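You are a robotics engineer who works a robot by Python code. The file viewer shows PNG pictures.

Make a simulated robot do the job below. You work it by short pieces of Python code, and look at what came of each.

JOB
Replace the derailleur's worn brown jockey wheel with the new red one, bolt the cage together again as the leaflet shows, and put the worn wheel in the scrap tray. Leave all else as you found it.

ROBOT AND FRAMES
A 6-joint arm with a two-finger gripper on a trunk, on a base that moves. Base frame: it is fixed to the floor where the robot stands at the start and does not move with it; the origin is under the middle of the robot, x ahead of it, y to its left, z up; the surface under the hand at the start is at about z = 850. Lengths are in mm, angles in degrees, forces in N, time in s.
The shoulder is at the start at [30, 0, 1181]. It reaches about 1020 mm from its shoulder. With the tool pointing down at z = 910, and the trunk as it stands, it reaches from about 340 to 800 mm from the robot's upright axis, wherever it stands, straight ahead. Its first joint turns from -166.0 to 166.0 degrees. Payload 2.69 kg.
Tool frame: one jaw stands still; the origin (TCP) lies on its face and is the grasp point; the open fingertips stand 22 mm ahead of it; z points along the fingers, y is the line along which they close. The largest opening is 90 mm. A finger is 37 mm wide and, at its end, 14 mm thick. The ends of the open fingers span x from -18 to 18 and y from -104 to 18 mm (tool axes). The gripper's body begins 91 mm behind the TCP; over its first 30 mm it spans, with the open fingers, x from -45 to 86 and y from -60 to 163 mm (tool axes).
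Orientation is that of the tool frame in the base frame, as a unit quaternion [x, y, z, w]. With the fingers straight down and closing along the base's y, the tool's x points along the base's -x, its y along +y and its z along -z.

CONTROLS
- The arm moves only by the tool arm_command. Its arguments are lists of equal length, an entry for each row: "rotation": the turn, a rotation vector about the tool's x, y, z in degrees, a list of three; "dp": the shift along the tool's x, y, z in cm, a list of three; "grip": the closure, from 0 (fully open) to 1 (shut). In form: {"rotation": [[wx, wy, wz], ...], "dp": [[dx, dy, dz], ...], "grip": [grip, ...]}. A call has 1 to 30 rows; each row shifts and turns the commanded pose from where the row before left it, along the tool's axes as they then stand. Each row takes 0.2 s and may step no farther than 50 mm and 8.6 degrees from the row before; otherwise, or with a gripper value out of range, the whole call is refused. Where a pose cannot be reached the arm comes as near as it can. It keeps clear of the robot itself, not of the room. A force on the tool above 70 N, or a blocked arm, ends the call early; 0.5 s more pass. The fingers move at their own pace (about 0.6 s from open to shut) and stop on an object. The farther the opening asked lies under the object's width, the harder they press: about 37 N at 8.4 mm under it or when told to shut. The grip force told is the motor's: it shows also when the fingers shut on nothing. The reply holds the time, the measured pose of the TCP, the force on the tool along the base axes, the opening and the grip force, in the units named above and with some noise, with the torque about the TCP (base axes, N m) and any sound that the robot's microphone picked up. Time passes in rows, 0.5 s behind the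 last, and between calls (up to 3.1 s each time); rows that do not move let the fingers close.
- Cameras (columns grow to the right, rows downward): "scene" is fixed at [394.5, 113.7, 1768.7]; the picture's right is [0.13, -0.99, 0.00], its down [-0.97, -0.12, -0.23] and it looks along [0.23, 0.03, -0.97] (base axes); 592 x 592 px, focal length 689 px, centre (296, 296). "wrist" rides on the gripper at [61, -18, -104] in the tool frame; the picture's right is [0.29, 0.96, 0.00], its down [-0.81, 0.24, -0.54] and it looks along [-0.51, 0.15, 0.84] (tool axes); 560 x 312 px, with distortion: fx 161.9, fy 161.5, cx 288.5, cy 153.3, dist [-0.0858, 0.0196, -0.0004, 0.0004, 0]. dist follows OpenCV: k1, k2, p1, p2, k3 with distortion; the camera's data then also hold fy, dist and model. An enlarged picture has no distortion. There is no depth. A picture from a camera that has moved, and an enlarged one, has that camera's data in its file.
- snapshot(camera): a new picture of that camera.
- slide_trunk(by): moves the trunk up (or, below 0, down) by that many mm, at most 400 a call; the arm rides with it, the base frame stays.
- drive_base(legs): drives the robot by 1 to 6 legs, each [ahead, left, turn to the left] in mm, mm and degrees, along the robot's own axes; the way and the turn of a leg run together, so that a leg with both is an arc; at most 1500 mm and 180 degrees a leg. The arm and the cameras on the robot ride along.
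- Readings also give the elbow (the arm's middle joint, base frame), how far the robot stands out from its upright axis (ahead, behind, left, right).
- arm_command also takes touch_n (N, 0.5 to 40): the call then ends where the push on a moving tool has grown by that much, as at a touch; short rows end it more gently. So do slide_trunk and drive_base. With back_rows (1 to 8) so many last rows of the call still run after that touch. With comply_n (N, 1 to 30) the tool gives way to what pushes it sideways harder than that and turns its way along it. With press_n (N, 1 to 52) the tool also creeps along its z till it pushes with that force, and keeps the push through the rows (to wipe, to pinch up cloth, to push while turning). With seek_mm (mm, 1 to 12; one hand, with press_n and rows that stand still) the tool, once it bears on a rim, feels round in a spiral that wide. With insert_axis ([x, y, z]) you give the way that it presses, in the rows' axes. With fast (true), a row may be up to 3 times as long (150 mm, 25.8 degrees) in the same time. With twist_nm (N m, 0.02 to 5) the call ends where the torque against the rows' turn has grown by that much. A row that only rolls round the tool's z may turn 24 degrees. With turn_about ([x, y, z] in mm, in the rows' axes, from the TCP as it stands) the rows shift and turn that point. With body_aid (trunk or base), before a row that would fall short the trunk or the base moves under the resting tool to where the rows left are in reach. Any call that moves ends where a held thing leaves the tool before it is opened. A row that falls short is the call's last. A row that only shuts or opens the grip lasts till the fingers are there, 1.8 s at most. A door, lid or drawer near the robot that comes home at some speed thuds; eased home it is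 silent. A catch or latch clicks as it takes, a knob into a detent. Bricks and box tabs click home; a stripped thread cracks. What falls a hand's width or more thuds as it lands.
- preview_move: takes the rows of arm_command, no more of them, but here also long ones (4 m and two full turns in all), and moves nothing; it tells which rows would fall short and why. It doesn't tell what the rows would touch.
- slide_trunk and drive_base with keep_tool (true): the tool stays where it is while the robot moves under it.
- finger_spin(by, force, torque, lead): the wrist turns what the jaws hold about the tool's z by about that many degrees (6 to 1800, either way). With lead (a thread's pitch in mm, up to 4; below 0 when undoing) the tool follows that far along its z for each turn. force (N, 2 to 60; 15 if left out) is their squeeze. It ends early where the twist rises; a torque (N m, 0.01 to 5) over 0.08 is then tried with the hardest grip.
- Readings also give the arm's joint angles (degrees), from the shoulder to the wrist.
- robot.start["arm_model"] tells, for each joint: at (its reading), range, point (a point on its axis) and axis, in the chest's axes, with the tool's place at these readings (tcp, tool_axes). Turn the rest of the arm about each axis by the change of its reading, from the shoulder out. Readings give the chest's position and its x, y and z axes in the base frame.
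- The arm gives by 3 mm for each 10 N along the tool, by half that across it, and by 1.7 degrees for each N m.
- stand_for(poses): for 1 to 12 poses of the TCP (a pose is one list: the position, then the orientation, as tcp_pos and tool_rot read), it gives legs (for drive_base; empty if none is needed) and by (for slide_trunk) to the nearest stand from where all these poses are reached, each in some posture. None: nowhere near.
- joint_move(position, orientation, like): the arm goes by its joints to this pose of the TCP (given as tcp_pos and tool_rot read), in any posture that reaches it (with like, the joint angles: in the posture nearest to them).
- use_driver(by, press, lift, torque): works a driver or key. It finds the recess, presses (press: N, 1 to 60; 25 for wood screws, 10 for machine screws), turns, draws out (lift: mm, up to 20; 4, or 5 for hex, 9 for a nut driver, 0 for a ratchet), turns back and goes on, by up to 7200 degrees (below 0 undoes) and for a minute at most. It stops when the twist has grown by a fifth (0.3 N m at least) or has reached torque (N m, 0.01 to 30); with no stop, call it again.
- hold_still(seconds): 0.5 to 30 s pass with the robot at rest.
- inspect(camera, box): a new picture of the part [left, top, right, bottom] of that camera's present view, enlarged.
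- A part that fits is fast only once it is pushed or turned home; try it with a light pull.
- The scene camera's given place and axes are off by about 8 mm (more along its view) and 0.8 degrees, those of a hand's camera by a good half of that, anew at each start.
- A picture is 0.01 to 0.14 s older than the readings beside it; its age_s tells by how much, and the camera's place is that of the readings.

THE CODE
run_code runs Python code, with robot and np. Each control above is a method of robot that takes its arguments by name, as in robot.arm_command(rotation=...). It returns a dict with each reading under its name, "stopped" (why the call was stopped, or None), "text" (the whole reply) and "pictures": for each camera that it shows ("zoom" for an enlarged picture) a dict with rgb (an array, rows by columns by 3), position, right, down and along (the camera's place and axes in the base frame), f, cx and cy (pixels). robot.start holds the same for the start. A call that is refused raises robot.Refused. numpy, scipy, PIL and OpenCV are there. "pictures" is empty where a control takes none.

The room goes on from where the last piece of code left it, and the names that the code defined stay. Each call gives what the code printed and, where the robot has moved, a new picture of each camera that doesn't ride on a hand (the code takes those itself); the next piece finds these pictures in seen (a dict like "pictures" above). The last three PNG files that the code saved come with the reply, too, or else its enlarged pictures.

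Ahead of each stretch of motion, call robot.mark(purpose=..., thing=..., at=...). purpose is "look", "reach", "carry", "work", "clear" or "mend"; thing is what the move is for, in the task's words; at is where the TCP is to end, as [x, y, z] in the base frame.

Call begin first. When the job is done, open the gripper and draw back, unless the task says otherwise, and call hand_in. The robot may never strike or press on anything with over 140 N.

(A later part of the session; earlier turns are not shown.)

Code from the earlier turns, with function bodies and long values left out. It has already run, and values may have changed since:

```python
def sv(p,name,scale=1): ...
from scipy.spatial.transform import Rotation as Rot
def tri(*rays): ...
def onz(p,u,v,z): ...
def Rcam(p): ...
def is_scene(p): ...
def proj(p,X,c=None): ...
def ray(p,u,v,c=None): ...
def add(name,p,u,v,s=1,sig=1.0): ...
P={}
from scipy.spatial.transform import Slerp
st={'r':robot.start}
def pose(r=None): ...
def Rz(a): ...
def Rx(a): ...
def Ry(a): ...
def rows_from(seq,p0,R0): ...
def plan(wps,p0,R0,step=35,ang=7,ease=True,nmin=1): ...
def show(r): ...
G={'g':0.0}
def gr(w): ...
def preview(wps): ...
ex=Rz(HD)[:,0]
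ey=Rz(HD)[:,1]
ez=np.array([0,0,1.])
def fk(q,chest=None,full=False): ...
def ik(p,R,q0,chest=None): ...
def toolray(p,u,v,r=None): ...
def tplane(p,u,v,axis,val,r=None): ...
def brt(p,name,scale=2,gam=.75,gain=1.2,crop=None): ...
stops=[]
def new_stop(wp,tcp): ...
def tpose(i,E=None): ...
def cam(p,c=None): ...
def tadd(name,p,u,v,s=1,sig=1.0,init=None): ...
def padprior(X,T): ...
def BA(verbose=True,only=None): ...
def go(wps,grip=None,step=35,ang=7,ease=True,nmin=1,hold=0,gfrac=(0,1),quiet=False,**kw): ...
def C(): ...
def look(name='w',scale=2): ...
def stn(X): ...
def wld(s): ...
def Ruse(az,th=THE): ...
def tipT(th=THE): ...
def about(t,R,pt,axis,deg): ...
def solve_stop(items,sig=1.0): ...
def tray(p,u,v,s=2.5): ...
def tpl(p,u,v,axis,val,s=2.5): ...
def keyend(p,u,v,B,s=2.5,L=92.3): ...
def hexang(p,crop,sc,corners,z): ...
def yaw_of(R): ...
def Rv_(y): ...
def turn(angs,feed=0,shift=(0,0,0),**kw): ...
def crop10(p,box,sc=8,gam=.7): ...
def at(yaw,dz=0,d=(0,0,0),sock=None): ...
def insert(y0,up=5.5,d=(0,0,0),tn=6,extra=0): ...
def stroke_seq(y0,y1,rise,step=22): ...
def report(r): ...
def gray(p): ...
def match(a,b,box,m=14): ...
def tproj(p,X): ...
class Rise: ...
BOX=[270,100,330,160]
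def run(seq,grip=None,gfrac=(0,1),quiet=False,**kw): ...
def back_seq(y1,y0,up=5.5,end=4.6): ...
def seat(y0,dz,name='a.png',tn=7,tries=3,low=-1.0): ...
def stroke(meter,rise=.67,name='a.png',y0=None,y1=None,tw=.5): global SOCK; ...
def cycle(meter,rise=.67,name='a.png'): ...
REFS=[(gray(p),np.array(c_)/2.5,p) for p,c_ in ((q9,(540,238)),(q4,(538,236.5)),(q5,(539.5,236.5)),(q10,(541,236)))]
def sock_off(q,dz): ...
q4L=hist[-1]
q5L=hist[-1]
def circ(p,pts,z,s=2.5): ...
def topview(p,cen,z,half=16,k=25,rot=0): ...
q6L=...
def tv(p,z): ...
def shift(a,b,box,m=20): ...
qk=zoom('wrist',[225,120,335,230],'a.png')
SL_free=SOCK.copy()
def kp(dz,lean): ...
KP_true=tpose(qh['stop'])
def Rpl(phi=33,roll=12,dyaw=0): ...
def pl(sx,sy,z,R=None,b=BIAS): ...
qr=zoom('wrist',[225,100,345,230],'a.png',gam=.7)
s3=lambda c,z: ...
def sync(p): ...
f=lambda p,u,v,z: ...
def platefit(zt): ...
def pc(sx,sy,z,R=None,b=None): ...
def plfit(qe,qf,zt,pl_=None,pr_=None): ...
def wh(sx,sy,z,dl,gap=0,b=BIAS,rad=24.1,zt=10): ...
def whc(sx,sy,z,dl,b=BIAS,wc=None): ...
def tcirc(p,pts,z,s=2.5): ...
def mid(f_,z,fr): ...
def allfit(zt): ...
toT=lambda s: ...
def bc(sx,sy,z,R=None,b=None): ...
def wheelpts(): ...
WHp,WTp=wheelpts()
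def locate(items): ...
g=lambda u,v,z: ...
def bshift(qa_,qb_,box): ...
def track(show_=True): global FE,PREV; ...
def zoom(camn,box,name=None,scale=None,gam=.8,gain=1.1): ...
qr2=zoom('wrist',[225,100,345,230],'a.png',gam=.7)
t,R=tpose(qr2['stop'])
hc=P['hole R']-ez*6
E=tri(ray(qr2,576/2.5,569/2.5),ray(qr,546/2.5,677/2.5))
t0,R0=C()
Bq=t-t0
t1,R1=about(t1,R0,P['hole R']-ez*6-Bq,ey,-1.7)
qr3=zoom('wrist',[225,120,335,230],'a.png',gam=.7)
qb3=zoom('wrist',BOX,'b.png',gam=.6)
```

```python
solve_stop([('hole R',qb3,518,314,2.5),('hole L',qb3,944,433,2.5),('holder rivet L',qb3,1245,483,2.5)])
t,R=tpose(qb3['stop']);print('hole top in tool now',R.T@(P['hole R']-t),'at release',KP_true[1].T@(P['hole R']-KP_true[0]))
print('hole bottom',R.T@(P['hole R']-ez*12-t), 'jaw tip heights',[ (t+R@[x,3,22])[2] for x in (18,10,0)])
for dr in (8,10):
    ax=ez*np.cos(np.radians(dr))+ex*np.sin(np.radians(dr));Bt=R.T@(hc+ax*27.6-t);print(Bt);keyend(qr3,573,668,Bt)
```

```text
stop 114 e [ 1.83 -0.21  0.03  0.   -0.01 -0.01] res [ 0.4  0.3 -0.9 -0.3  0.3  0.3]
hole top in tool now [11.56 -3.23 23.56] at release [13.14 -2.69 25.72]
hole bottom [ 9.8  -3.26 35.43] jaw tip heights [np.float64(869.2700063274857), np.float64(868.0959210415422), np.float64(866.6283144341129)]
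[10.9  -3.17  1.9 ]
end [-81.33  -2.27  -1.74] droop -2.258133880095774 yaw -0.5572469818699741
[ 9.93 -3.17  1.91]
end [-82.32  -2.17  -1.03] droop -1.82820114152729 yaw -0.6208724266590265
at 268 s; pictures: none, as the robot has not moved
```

```python
t0,R0=C();Bq=t-t0
t1,R1=about(t0+R0@[-.7,-1.2,0],R0,P['hole R']-ez*6-Bq,ey,-1.0)
seq=[((t0+t1)/2,R0)]+[(t1,R1)]*4
rot,dp=rows_from(seq,t0,R0)
r=robot.arm_command(rotation=rot,dp=dp,grip=[gr(9),gr(6),1,1,1]);st['r']=r;st['cmd']=seq[-1];G['g']=1;show(r)
assert r['gripper_width']>3
robot.mark(purpose='carry',thing='hex key to the bolt at the old red wheel',at=at(173.9,4.6,sock=SL_free)[0].tolist())
r=run([(t1-R1[:,2]*z,R1) for z in (1.5,5,10,15,19)],touch_n=10)
qk2=zoom('wrist',[225,120,335,230],'a.png',gam=.7)
qb4=zoom('wrist',BOX,'b.png',gam=.6)
```

```text
t 269.5 pos [670.4, 261.6, 889.3] rot [-0.103, 0.993, -0.007, -0.064] F [-0.5, 1.2, -0.4] M [0.03, 0.04, -0.02] w 4.2 gf 34.7 q [-21.8, 66.0, 0.0, 58.9, 1.4, 62.1, 9.4] stop None
  > mean force: [0.15, 0.41, 0.02] | joints allow a turn about the tool's z of: [160.0, -180.0]
t 270.9 pos [670.5, 262.1, 906.0] rot [-0.103, 0.993, -0.007, -0.064] F [0.6, -0.3, -0.2] M [0.01, 0.02, 0.0] w 4.2 gf 34.9 q [-21.8, 64.7, 0.0, 58.5, 1.4, 63.8, 9.5] stop None
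  > joints allow a turn about the tool's z of: [160.0, -180.0]
  meas-cmd [-4.28 -2.28  1.92] [-0.06  0.07  0.15]
at 271 s; pictures: scene, a.png, b.png
```

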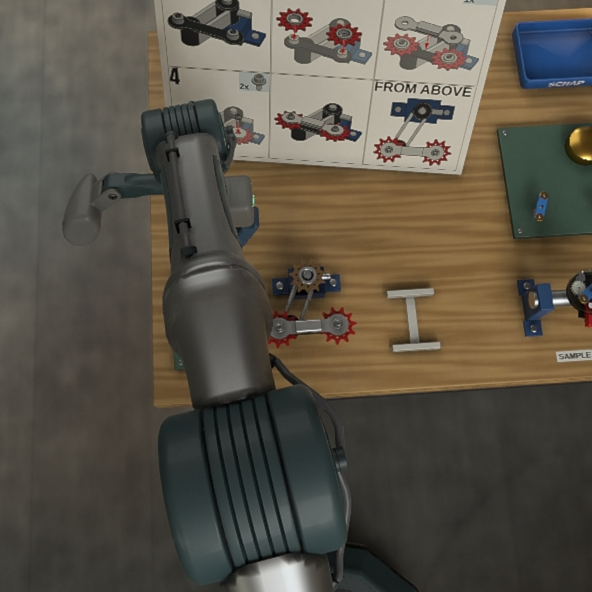

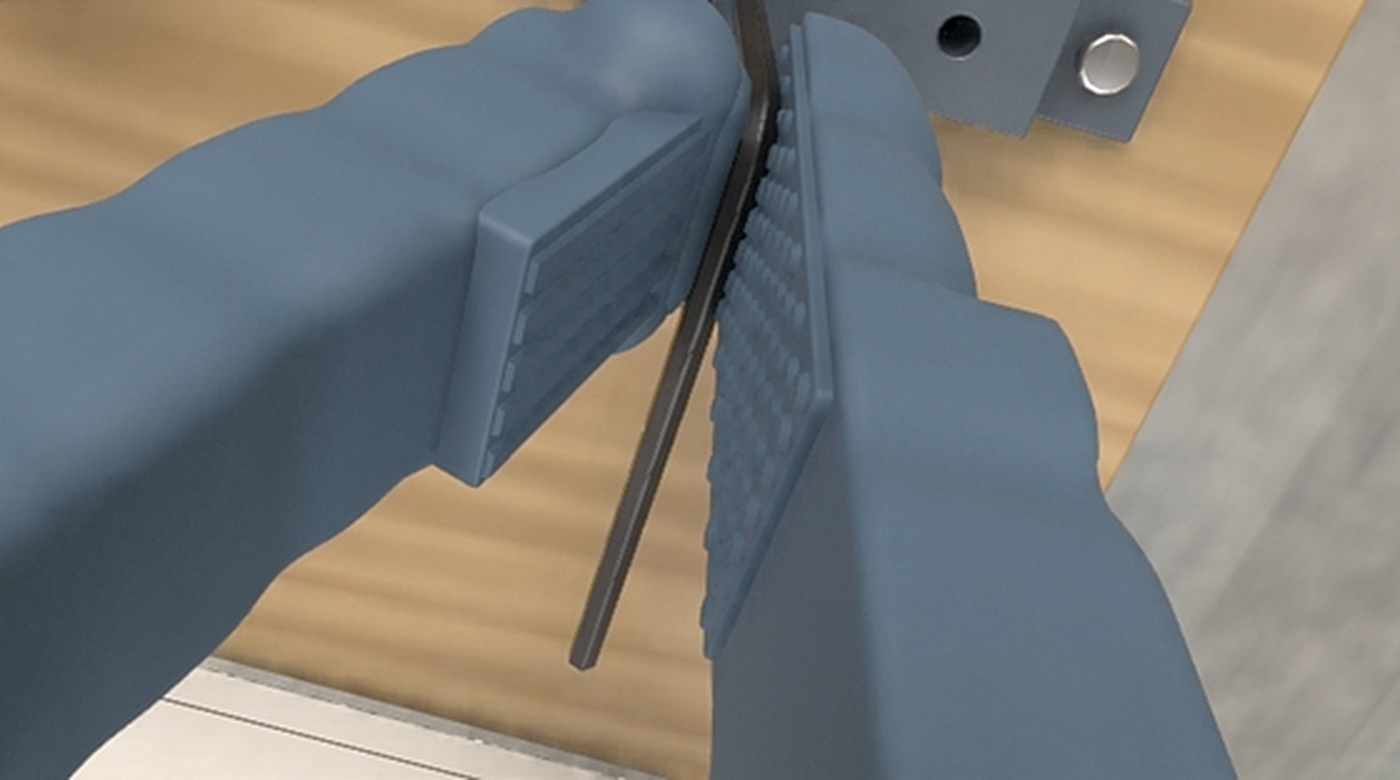

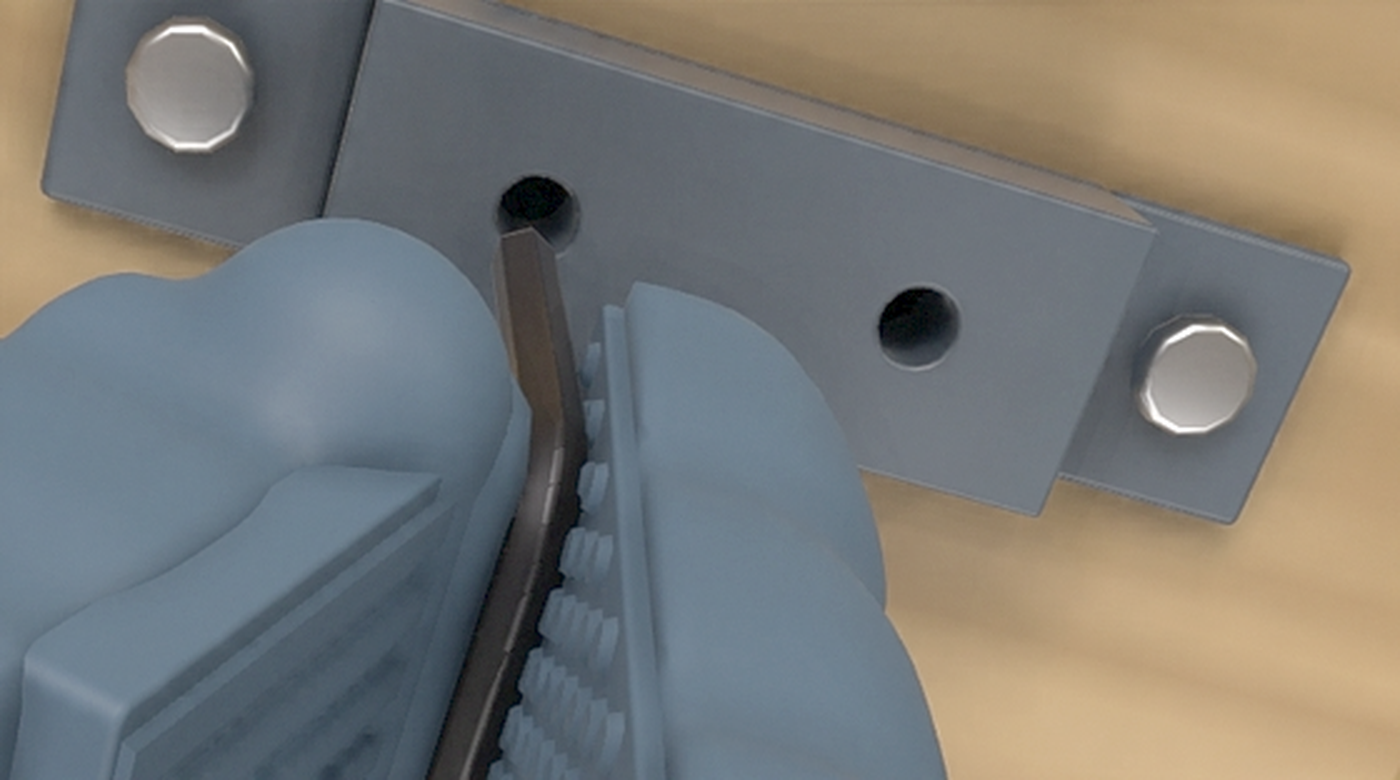

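```python
TIP=np.array([11.0,-2.73,34.9]);EB=np.array([-.86,-.94,0])
SOCK=SL_free+[0,0,-.8];YA=173.9
t0,R0=C()
def atl(yaw,dz,sock,lean):
    t,R=at(yaw,dz,sock=sock);return about(t,R,t+R@TIP,ey,lean)
tip0=t0+R0@TIP
wps=[atl(16,22,tip0,6),atl(50,62,tip0+(SOCK-tip0)*[.25,.25,0],3),atl(115,76,tip0+(SOCK-tip0)*[.7,.7,0],0),at(160,20,sock=SOCK+[3,4,0]),at(YA,10),at(YA,5.2)]
r=go(wps,step=22,ang=17,fast=True)
q=zoom('wrist',BOX,'a.png',gam=.7);print(sock_off(q,5.0))
```

```text
t 274.2 pos [561.7, 155.5, 966.6] rot [0.999, -0.051, 0.001, 0.001] F [-0.2, 0.3, -0.7] M [-0.04, 0.01, 0.0] w 4.2 gf 34.7 q [-16.4, 38.6, 0.0, 102.6, -0.2, 38.6, -157.4] stop None
  > joints allow a turn about the tool's z of: [330.0, -10.0]
  meas-cmd [-1.63 -1.87  3.09] [-0.12 -0.11  0.26]
(array([ 0.63, -1.91,  0.  ]), 0.86)
at 274 s; pictures: scene, a.png
```

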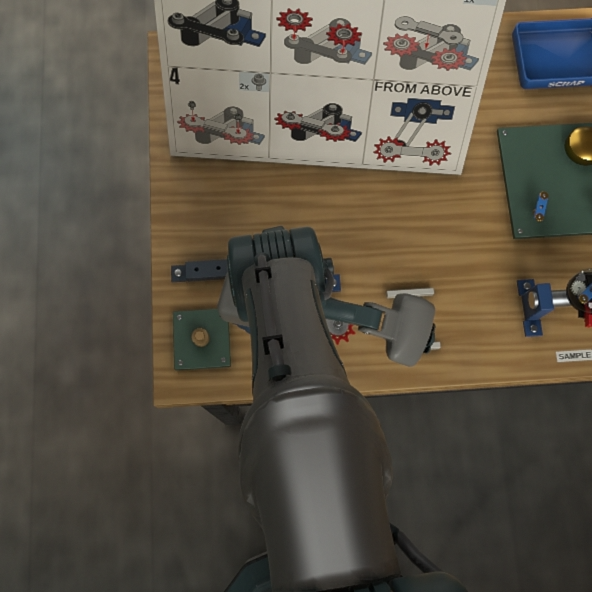

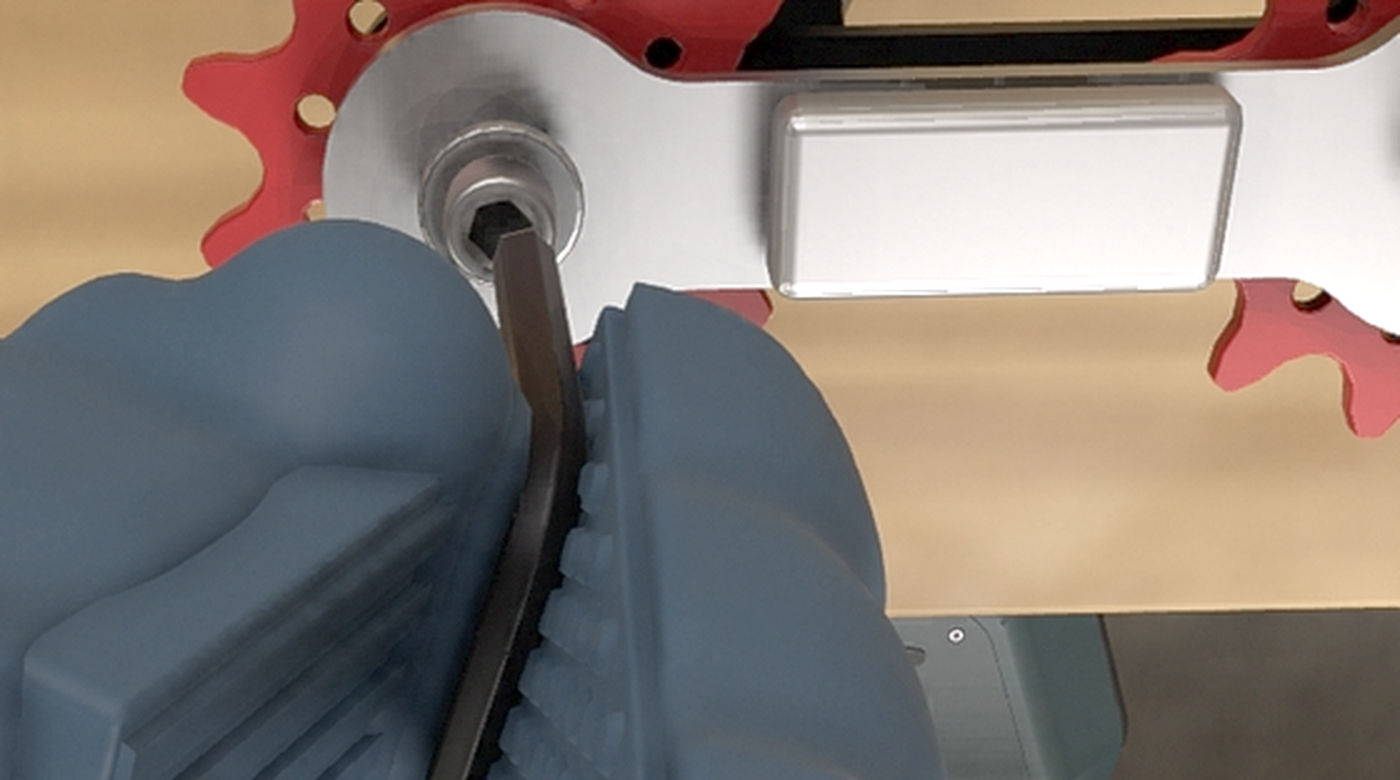

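```python
def tseq(y0,y1,drop,step=22,blend=.35):
    t0,R0=C();d0=t0+R0@TIP-SOCK
    n=int(np.ceil(abs(y1-y0)/step))+2
    w=np.ones(n);w[0]=.35;w[1]=.7;w[-1]=.3;w[-2]=.7
    return [at(y0+(y1-y0)*f_,-drop*f_,sock=SOCK+d0*max(0,1-f_/blend)) for f_ in np.cumsum(w)/w.sum()]
TH=[]
def tstroke(y0,y1,drop=.67,tw=.2,name='a.png',step=22):
    global SOCK
    r=run(tseq(y0,y1,drop,step),fast=step>8,twist_nm=tw,quiet=True);report(r)
    fr=1 if not r['stopped'] else ((y0-yaw_of(pose()[1]))%360)/(y0-y1)
    SOCK=SOCK-ez*drop*fr
    q=zoom('wrist',BOX,name,gam=.7);TH.append(q);return not r['stopped']
robot.mark(purpose='work',thing='cage bolt at the old red wheel: screw in with hex key',at=at(YA,-3.2)[0].tolist())
ok=seat(YA,5.0,'a.png');qs=zoom('wrist',BOX,'b.png',gam=.7)
if ok:ok=tstroke(YA,-150,.6,name='c.png')
print(ok)
```

```text
off [ 0.63 -1.91] 0.86;  off [-0.37  0.36] 0.88;  off [-0.48 -0.02] 0.87;NOT SEATED
False
at 278 s; pictures: scene, a.png, b.png
```

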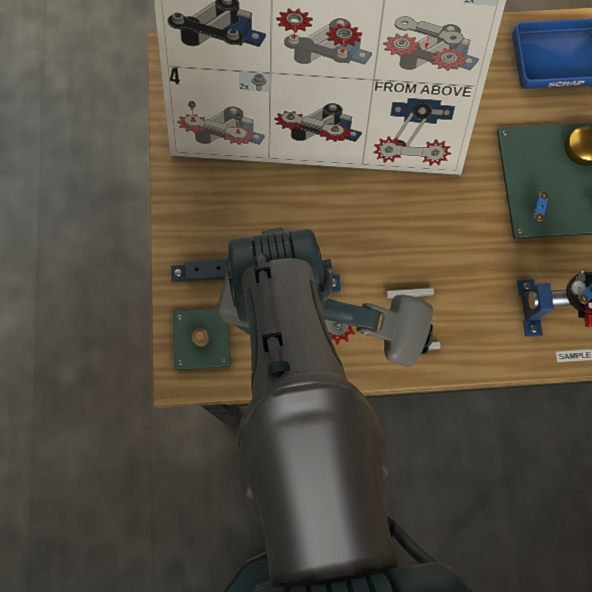

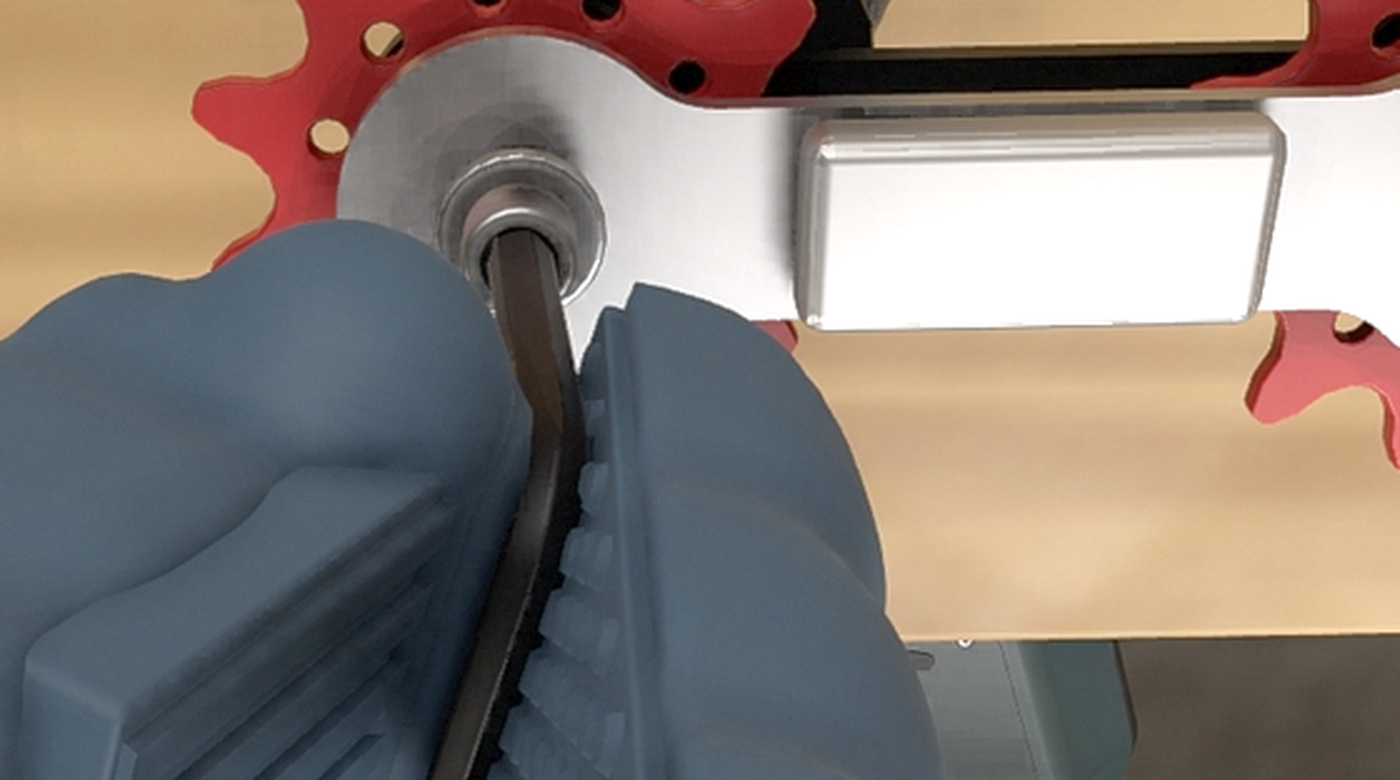

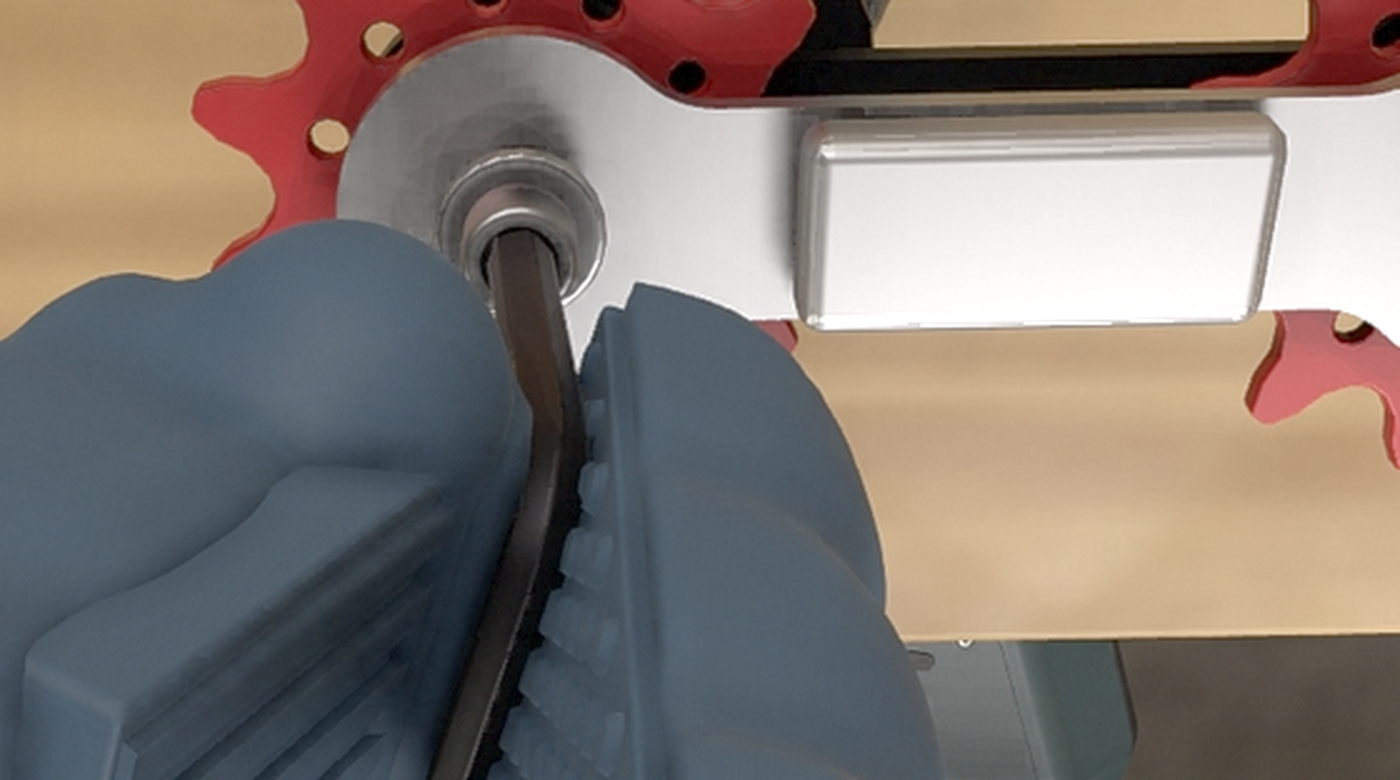

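```python
show(st['r']);report(st['r']);t0,R0=C();print('cmd tip-SOCK',t0+R0@TIP-SOCK,sock_off(qs,0))
for nm,q in (('old z5',q5L),('old z6',q6L),('now',qs)):print(nm,tpose(q['stop'])[0],stops[q['stop']]['tcp'])
qq=zoom('wrist',[278,106,298,126],'a.png',gam=.7)
# depth from the rib's apparent length
def riblen(q,a,b):return np.linalg.norm(tpl(q,*a,2,37)-tpl(q,*b,2,37))
print(riblen(q4L,(816,200),(1305,200)),riblen(qs,(799,220),(1277,215)))
```

```text
t 278.2 pos [561.6, 156.1, 960.6] rot [0.999, -0.054, 0.0, 0.0] F [2.3, 1.4, 0.9] M [0.04, -0.09, 0.04] w 4.2 gf 34.5 q [-16.4, 39.1, 0.0, 102.6, 0.1, 38.1, -157.6] stop None
  > joints allow a turn about the tool's z of: [330.0, -10.0]
  t 278.2 yaw 173.8 F tool [ 2.14 -1.64 -0.9 ] M at tip [-0.01  0.   -0.03] w 4.2 None
cmd tip-SOCK [-0.04  1.27 -1.  ] (array([ 0.74, -0.35,  0.  ]), 0.89)
old z5 [561.78 153.94 961.44] [561.1 154.5 961. ]
old z6 [560.88 154.39 961.75] [560.6 154.3 960.8]
now [562.3  157.24 961.54] [561.6 156.1 960.6]
34.54470473866044 33.879877229842386
at 278 s; pictures: a.png
```

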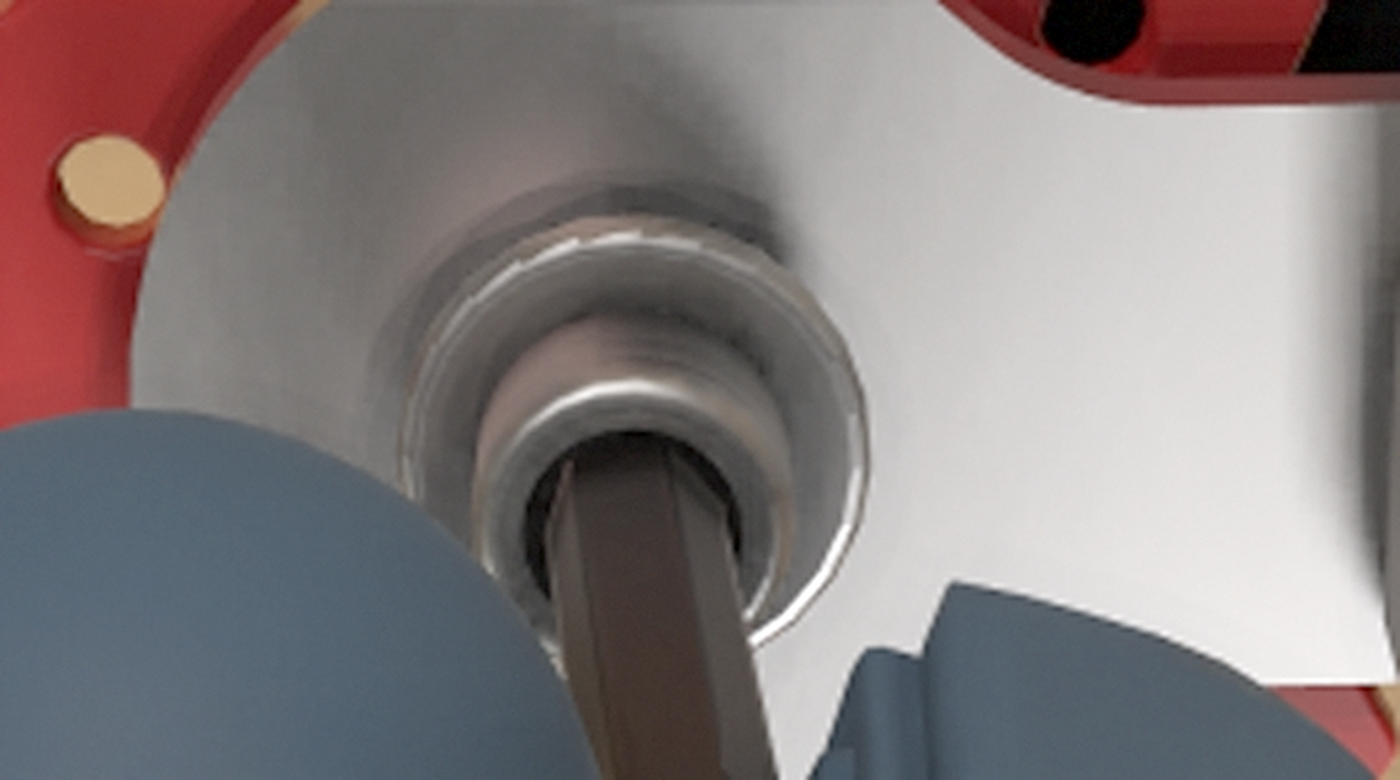

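```python
t0,R0=C();t1=t0+R0@[.6,-.4,0]
r=run([(t1-ez*z,R0) for z in (.4,1.0,1.6,2.2)],touch_n=5);report(r)
q=zoom('wrist',BOX,'a.png',gam=.7);t0,R0=C();print('cmd tip-SOCK',t0+R0@TIP-SOCK,sock_off(q,0),tpose(q['stop'])[0])
```

```text
t 279.2 pos [561.7, 157.3, 959.8] rot [0.999, -0.053, 0.002, -0.001] F [1.5, 0.6, 3.8] M [-0.01, -0.08, -0.05] w 4.2 gf 35.2 q [-16.5, 39.1, 0.0, 102.8, 0.0, 37.7, -157.4] stop None
  > joints allow a turn about the tool's z of: [330.0, -10.0]
  meas-cmd [-2.23 -1.67  4.69] [ 0.1  -0.23  0.03]
  t 279.2 yaw 173.9 F tool [ 1.44 -0.76 -3.79] M at tip [-0.04 -0.01  0.05] w 4.2 None
cmd tip-SOCK [ 0.6  1.6 -3.2] (array([ 0.34, -0.02,  0.  ]), 0.86) [562.65 156.13 960.33]
at 279 s; pictures: scene, a.png
```

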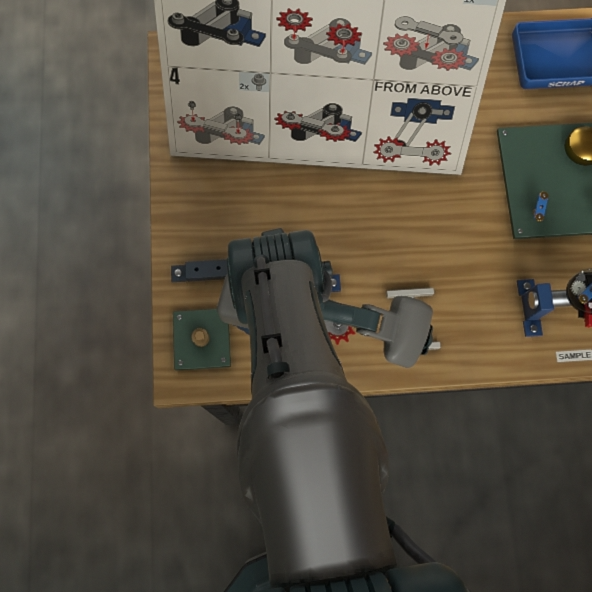

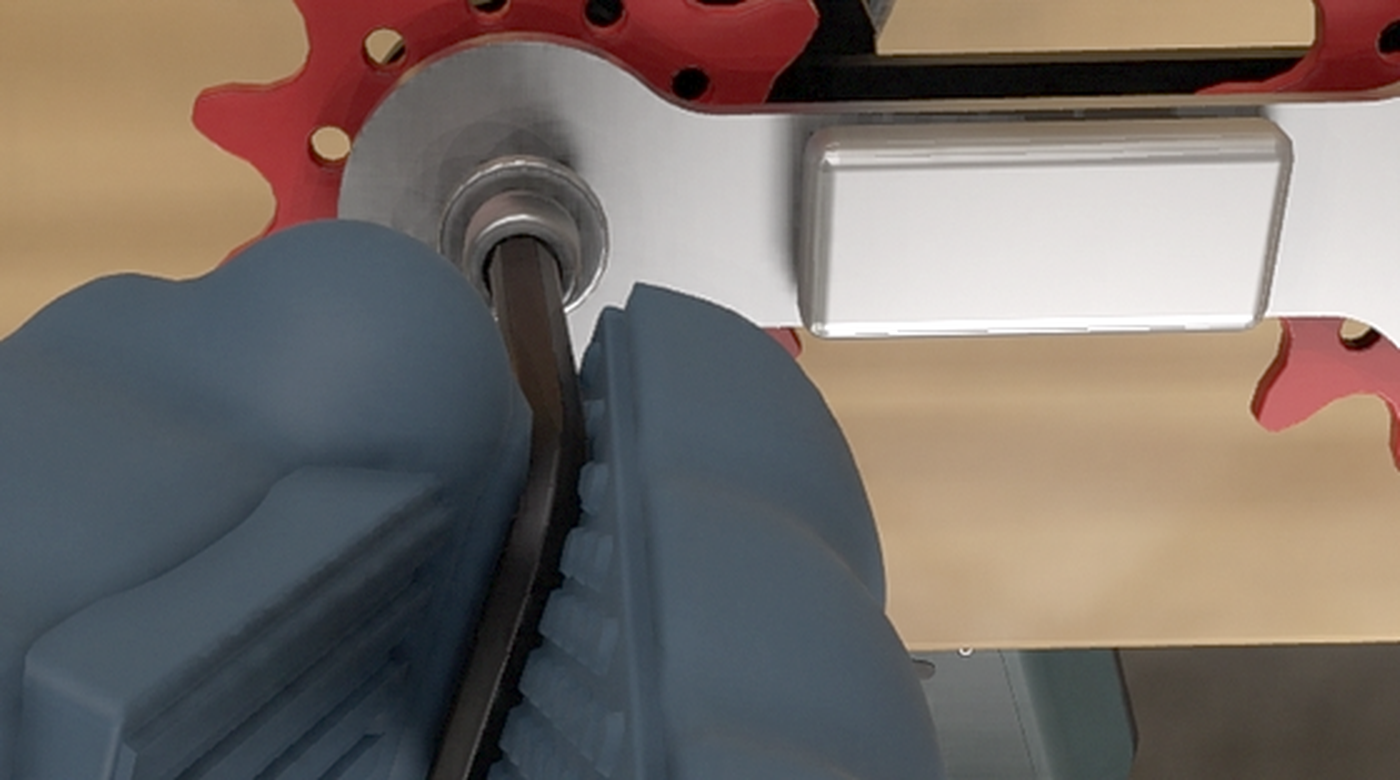

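```python
SOCK=SOCK+[.5,1.0,-2.8];EB=EB+[.25,0,0]
ok=tstroke(YA,-150,.6,name='a.png');print(ok)
```

```text
t 283.0 yaw -150.0 F tool [ 6.75 -1.07 -0.31] M at tip [ 0.   -0.05 -0.04] w 4.2 None
True
at 283 s; pictures: scene, a.png
```

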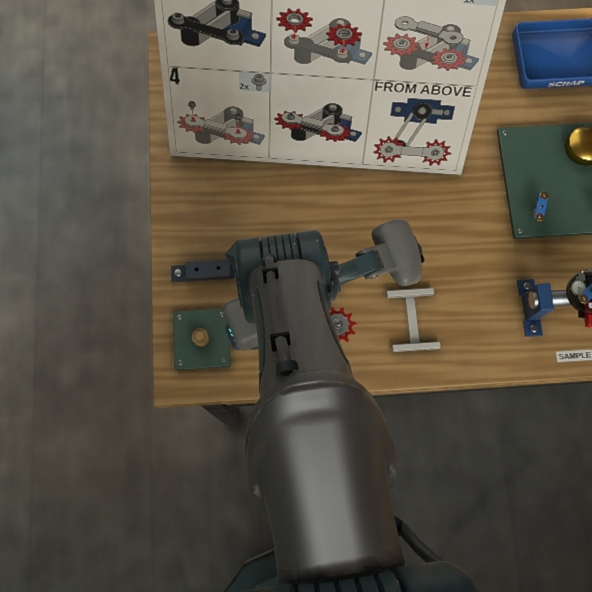

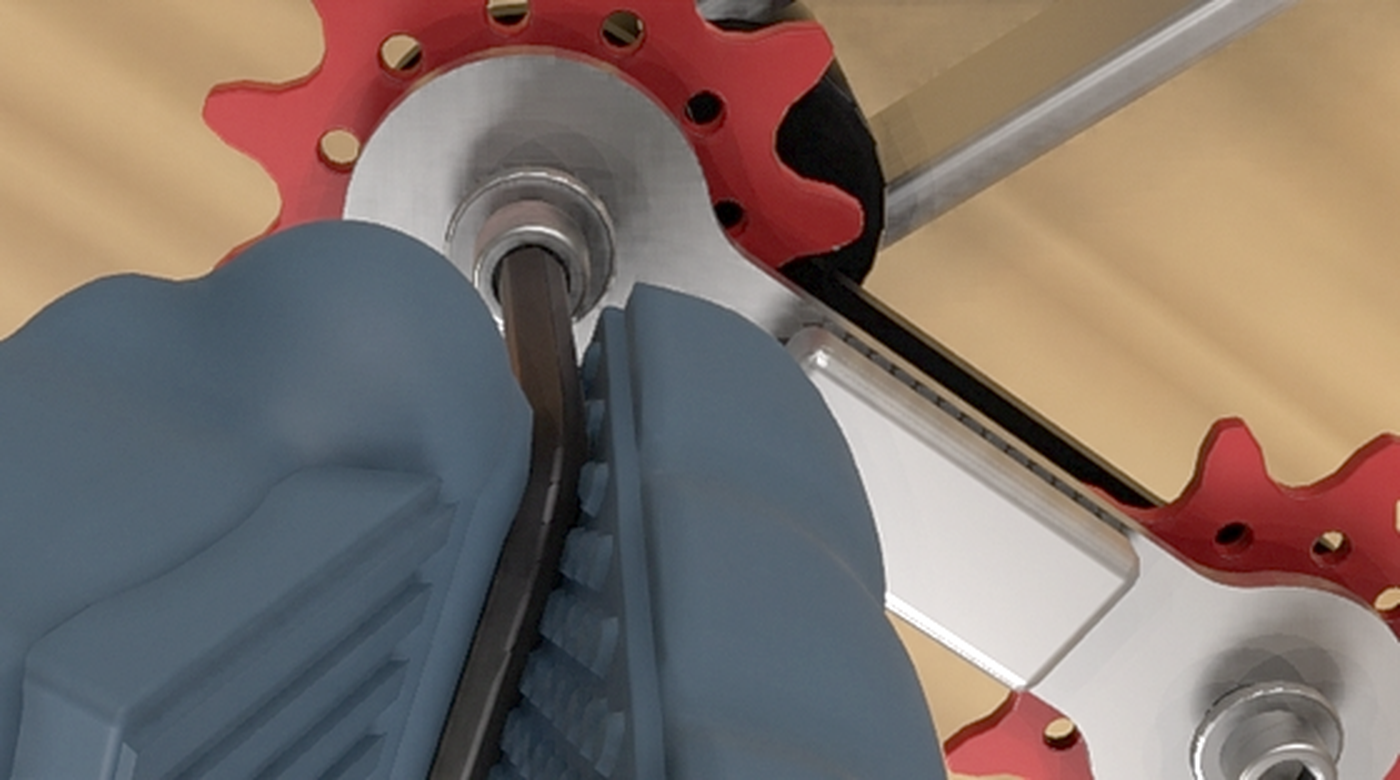

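```python
def loc2(items):
    it=[]
    for kind,p,u,v in items:
        X=WHp if kind=='h' else WTp;j=np.argmin(np.linalg.norm(proj(p,X)*2.5-[u,v],axis=1));it.append((X[j],p,u,v,2.5))
    solve_stop(it,sig=1.5);return tpose(it[0][1]['stop'])
q1=TH[-1]
t,R=loc2([('h',q1,339,149),('h',q1,400,52),('h',q1,622,29),('h',q1,704,107),('h',q1,729,215),('h',q1,1233,536),('h',q1,1330,546),('h',q1,1060,731)])
print('bore in tool',R.T@(np.r_[P['boreL'][:2],925.5]-t),'t-cmd',t-C()[0],'meas',pose()[0]-C()[0])
for z in (922,923,924):print(z,s3(circ(q1,[(447,245),(470,195),(535,170),(590,195),(614,245),(603,290)],z),z)[:4]-np.r_[stn(P['boreL'])[:2],0,0])
t_,R_=loc2([('h',q,329,146),('h',q,384,49),('h',q,603,11),('h',q,689,83),('h',q,1357,333)])
print('before: bore in tool',R_.T@(np.r_[P['boreL'][:2],926.1]-t_))
for z in (923,924,925):print(z,s3(circ(q,[(443,232),(466,182),(528,158),(585,183),(608,233),(597,278)],z),z)[:4]-np.r_[stn(P['boreL'])[:2],0,0])
qk3=zoom('wrist',[225,120,335,230],'a.png',gam=.7)
```

```text
stop 121 e [-0.99  0.1   0.37  0.02  0.01  0.08] res [-0.7 -0.3 -0.5  0.8 -0.2  0.3 -0.1  0.9 -0.9  0.7  0.3 -0.9  0.9 -1.   0.9 -0.4]
bore in tool [10.97 -2.45 33.92] t-cmd [-2.97 -1.47  4.39] meas [-1.4  -0.45  4.79]
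922 [ -0.03  -0.2  922.     5.99]
923 [  0.28   0.01 923.     5.95]
924 [  0.58   0.23 924.     5.91]
stop 120 e [-1.75  0.16  0.17  0.02  0.02  0.02] res [-0.3  0.1 -0.3  0.   0.1  0.5  0.5  1.6 -0.3 -1.4]
before: bore in tool [11.29 -3.13 34.44]
923 [  0.24  -0.34 923.     5.91]
924 [  0.61  -0.35 924.     5.87]
925 [  0.98  -0.37 925.     5.83]
at 283 s; pictures: a.png
```

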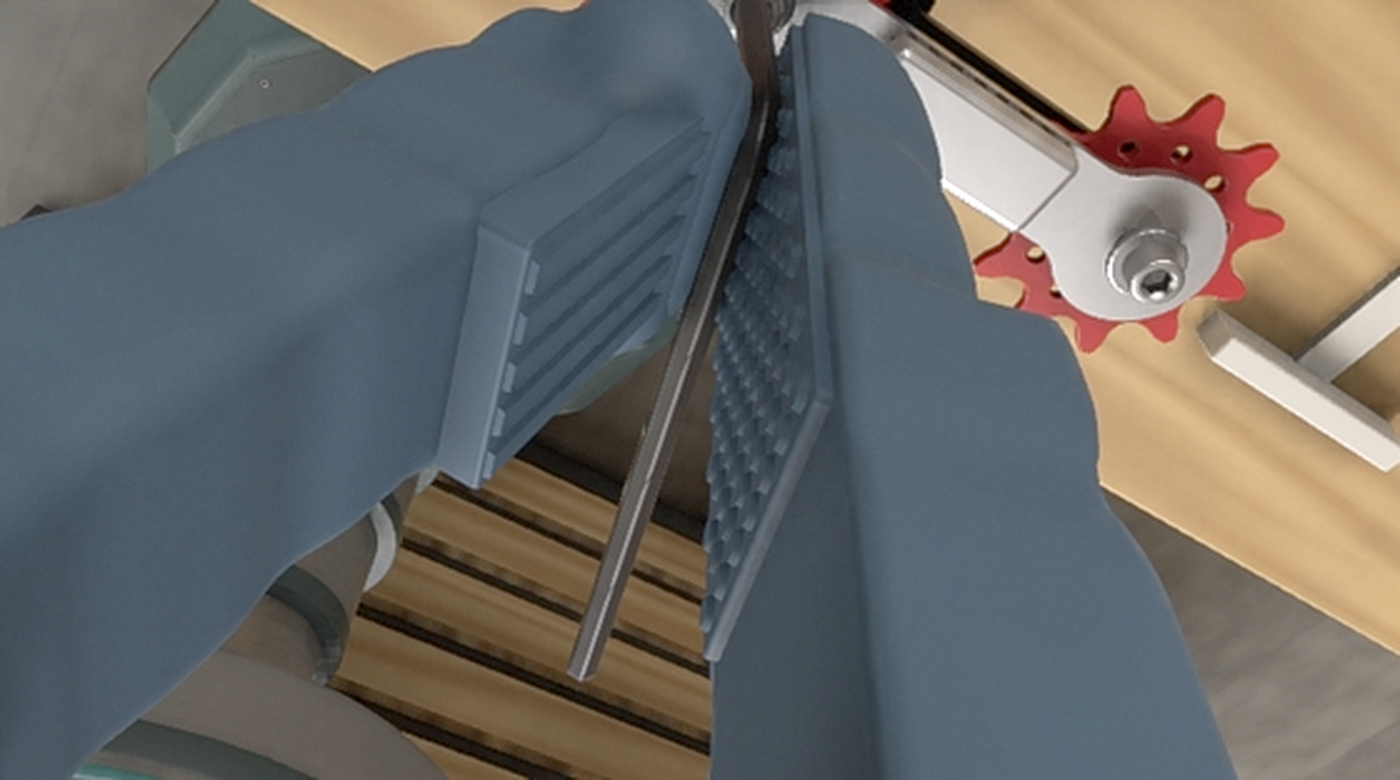

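```python
SOCK=np.array([576.1,160.5,919.8]);TIP=np.array([10.6,-2.55,34.5])
e0,sc=sock_off(q1,0);print(e0,sc);EB=EB+e0-[.2,0,0]
def depth(qa_,qb_,fb=(184,62,244,98),hb=((146,8,174,34),(268,29,296,57),(122,46,150,74))):
    """how far the bolt sank from qa_ to qb_ (same yaw), by parallax against the wheel's holes"""
    a,b=gray(qa_),gray(qb_);cen=lambda B:np.array([(B[0]+B[2])/2,(B[1]+B[3])/2])
    A=[];Bq=[]
    for B in hb:
        d,sc=match(np.pad(a,20,mode='edge'),np.pad(b,20,mode='edge'),tuple(np.array(B)+20),14);A.append(tpl(qa_,*cen(B),2,45.5,1)[:2]);Bq.append(tpl(qb_,*(cen(B)+d),2,45.5,1)[:2])
    A=np.array(A)@[1,1j];Bq=np.array(Bq)@[1,1j];k=np.vdot(A-A.mean(),Bq-Bq.mean())/np.vdot(A-A.mean(),A-A.mean())
    d,sc=match(a,b,fb,14);fa=tpl(qa_,*cen(fb),2,45.5,1)[:2]@[1,1j];fb_=tpl(qb_,*(cen(fb)+d),2,45.5,1)[:2]@[1,1j]
    e=(fb_-Bq.mean())/k+A.mean()-fa
    return round(e.real/.345/1.06,2),round(e.imag,2),round(abs(k),4),sc
YA,YB=161,-150
def tcycle(drop=.67,y1=None,tw=.2,name='a.png'):
    run(back_seq(YB,YA),fast=True,quiet=True)
    return seat(YA,4.2,name) and tstroke(YA,YB if y1 is None else y1,drop,tw,name)
ok=tcycle();print(ok)
if ok:print(depth(q1,TH[-1]))
```

```text
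[-0.6   0.63  0.  ] 0.85
  off [-1.18 -1.02] 0.94;  seated [0.25 0.17] [-0.45 -0.38 -1.7 ]
  t 292.4 yaw -150.2 F tool [-0.97  0.53 -8.31] M at tip [ 0.01  0.04 -0.01] w 4.2 None
True
(np.float64(0.33), np.float64(-0.12), np.float64(1.0051), 0.96)
at 292 s; pictures: scene, a.png
```

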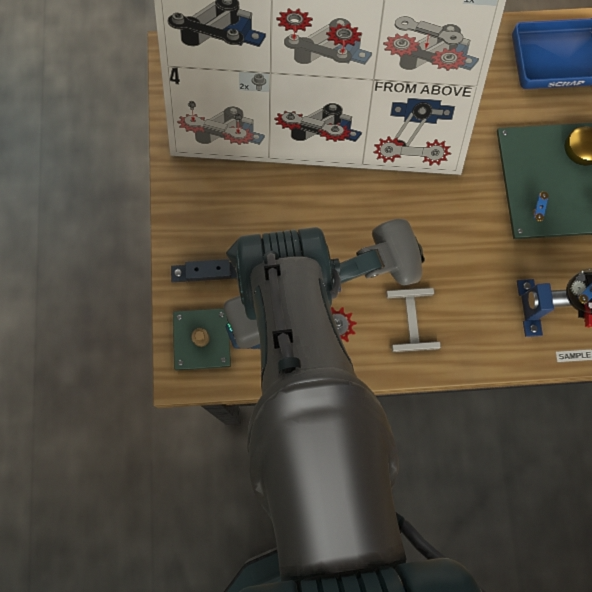

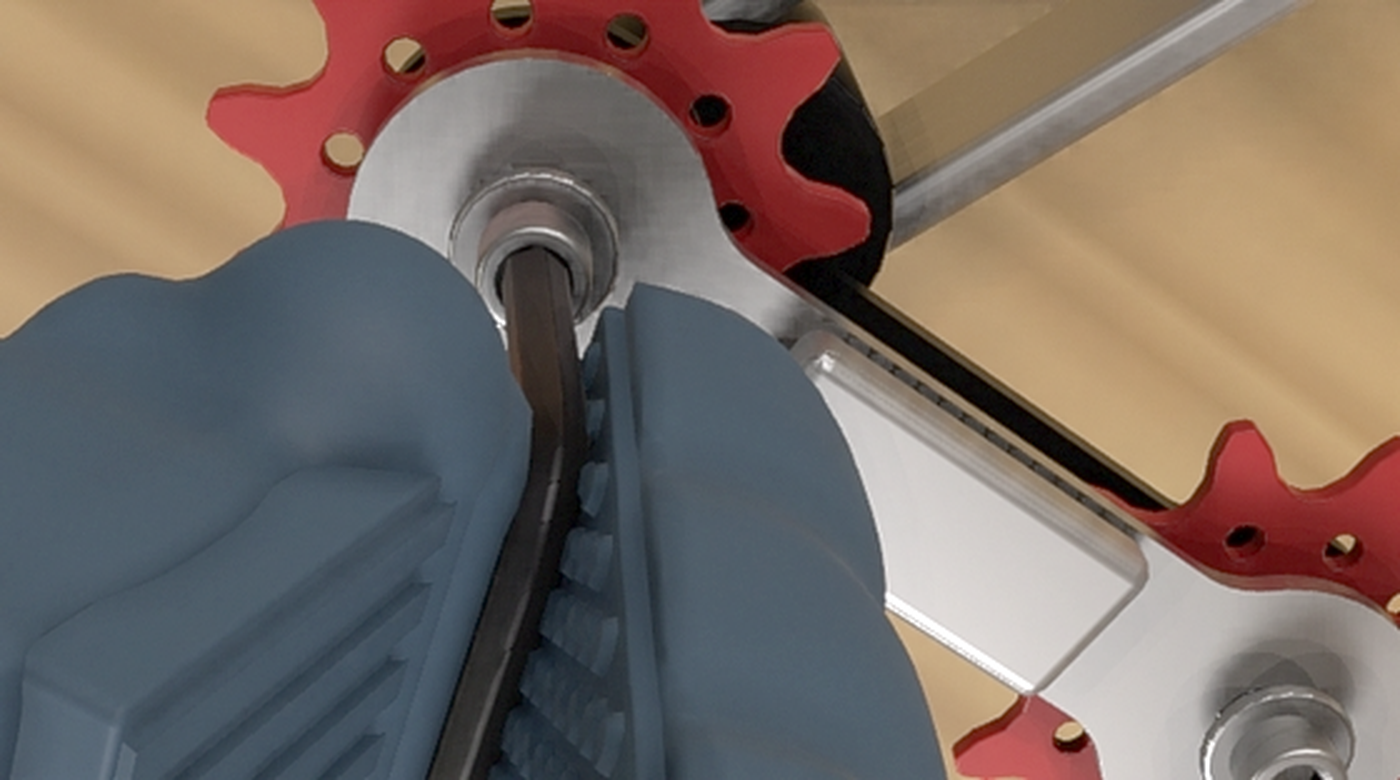

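```python
SOCK=SOCK+[0,0,.6];q2=TH[-1]
ok=tcycle();print(ok)
if ok:print(depth(q2,TH[-1]),depth(q1,TH[-1]))
```

```text
off [-0.59  0.56] 0.95;  seated [0.33 0.18] [ 1.19 -0.83 -1.2 ]
  t 301.8 yaw -150.0 F tool [ 0.67  1.67 -3.69] M at tip [-0.02  0.05 -0.04] w 4.2 None
True
(np.float64(0.46), np.float64(0.06), np.float64(1.0026), 0.98) (np.float64(0.78), np.float64(-0.06), np.float64(1.0078), 0.95)
at 302 s; pictures: scene, a.png
```

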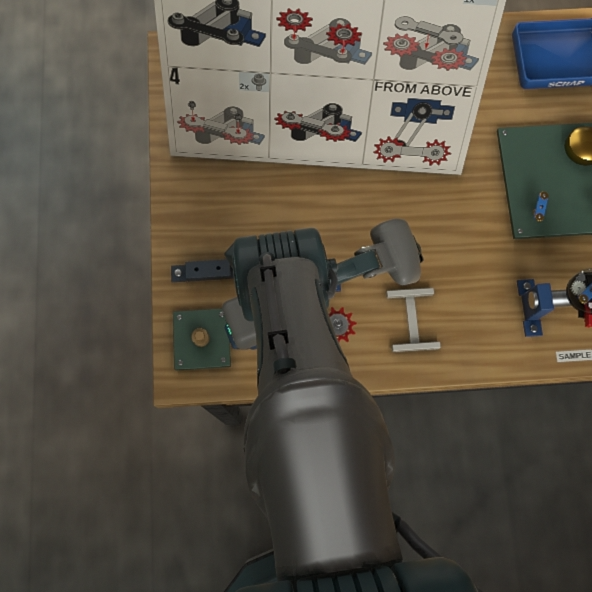

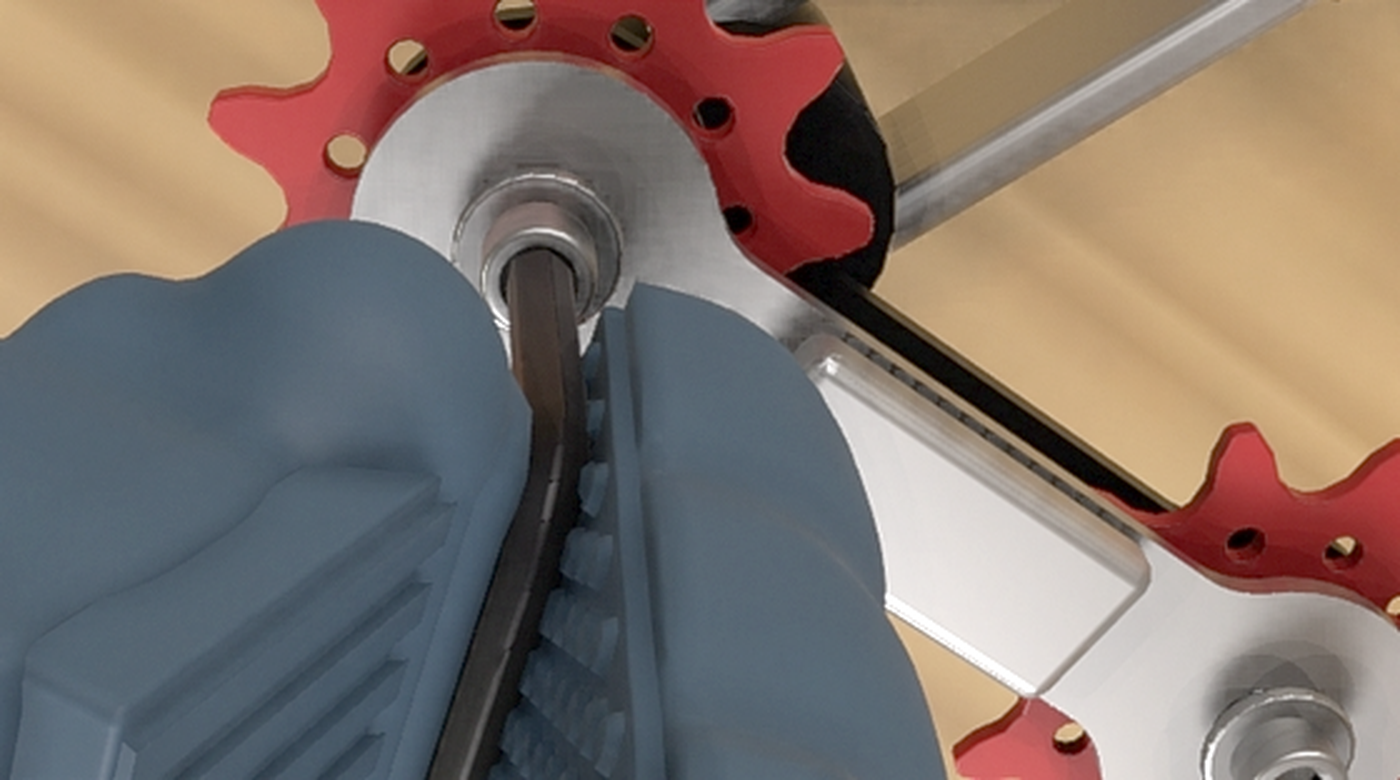

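```python
def retip(q,k=.7):
    global EB,TIP
    e0,sc=sock_off(q,0)
    if sc>.7:EB=EB+e0*k;TIP=TIP+e0*k
    print('  TIP',TIP,sc)
q3=TH[-1];retip(q3)
ok=tcycle();print(ok)
if ok:print(depth(q3,TH[-1]),depth(q1,TH[-1]))
```

```text
TIP [10.77 -2.17 34.5 ] 0.91
  off [0.37 0.26] 0.93;  seated [0.19 0.43] [-0.37  1.08 -5.9 ]
  t 310.7 yaw -149.9 F tool [-0.49  1.45 -3.1 ] M at tip [0.01 0.02 0.03] w 4.2 None
True
(np.float64(0.6), np.float64(-0.08), np.float64(1.0044), 0.97) (np.float64(1.37), np.float64(-0.14), np.float64(1.0122), 0.91)
at 311 s; pictures: scene, a.png
```

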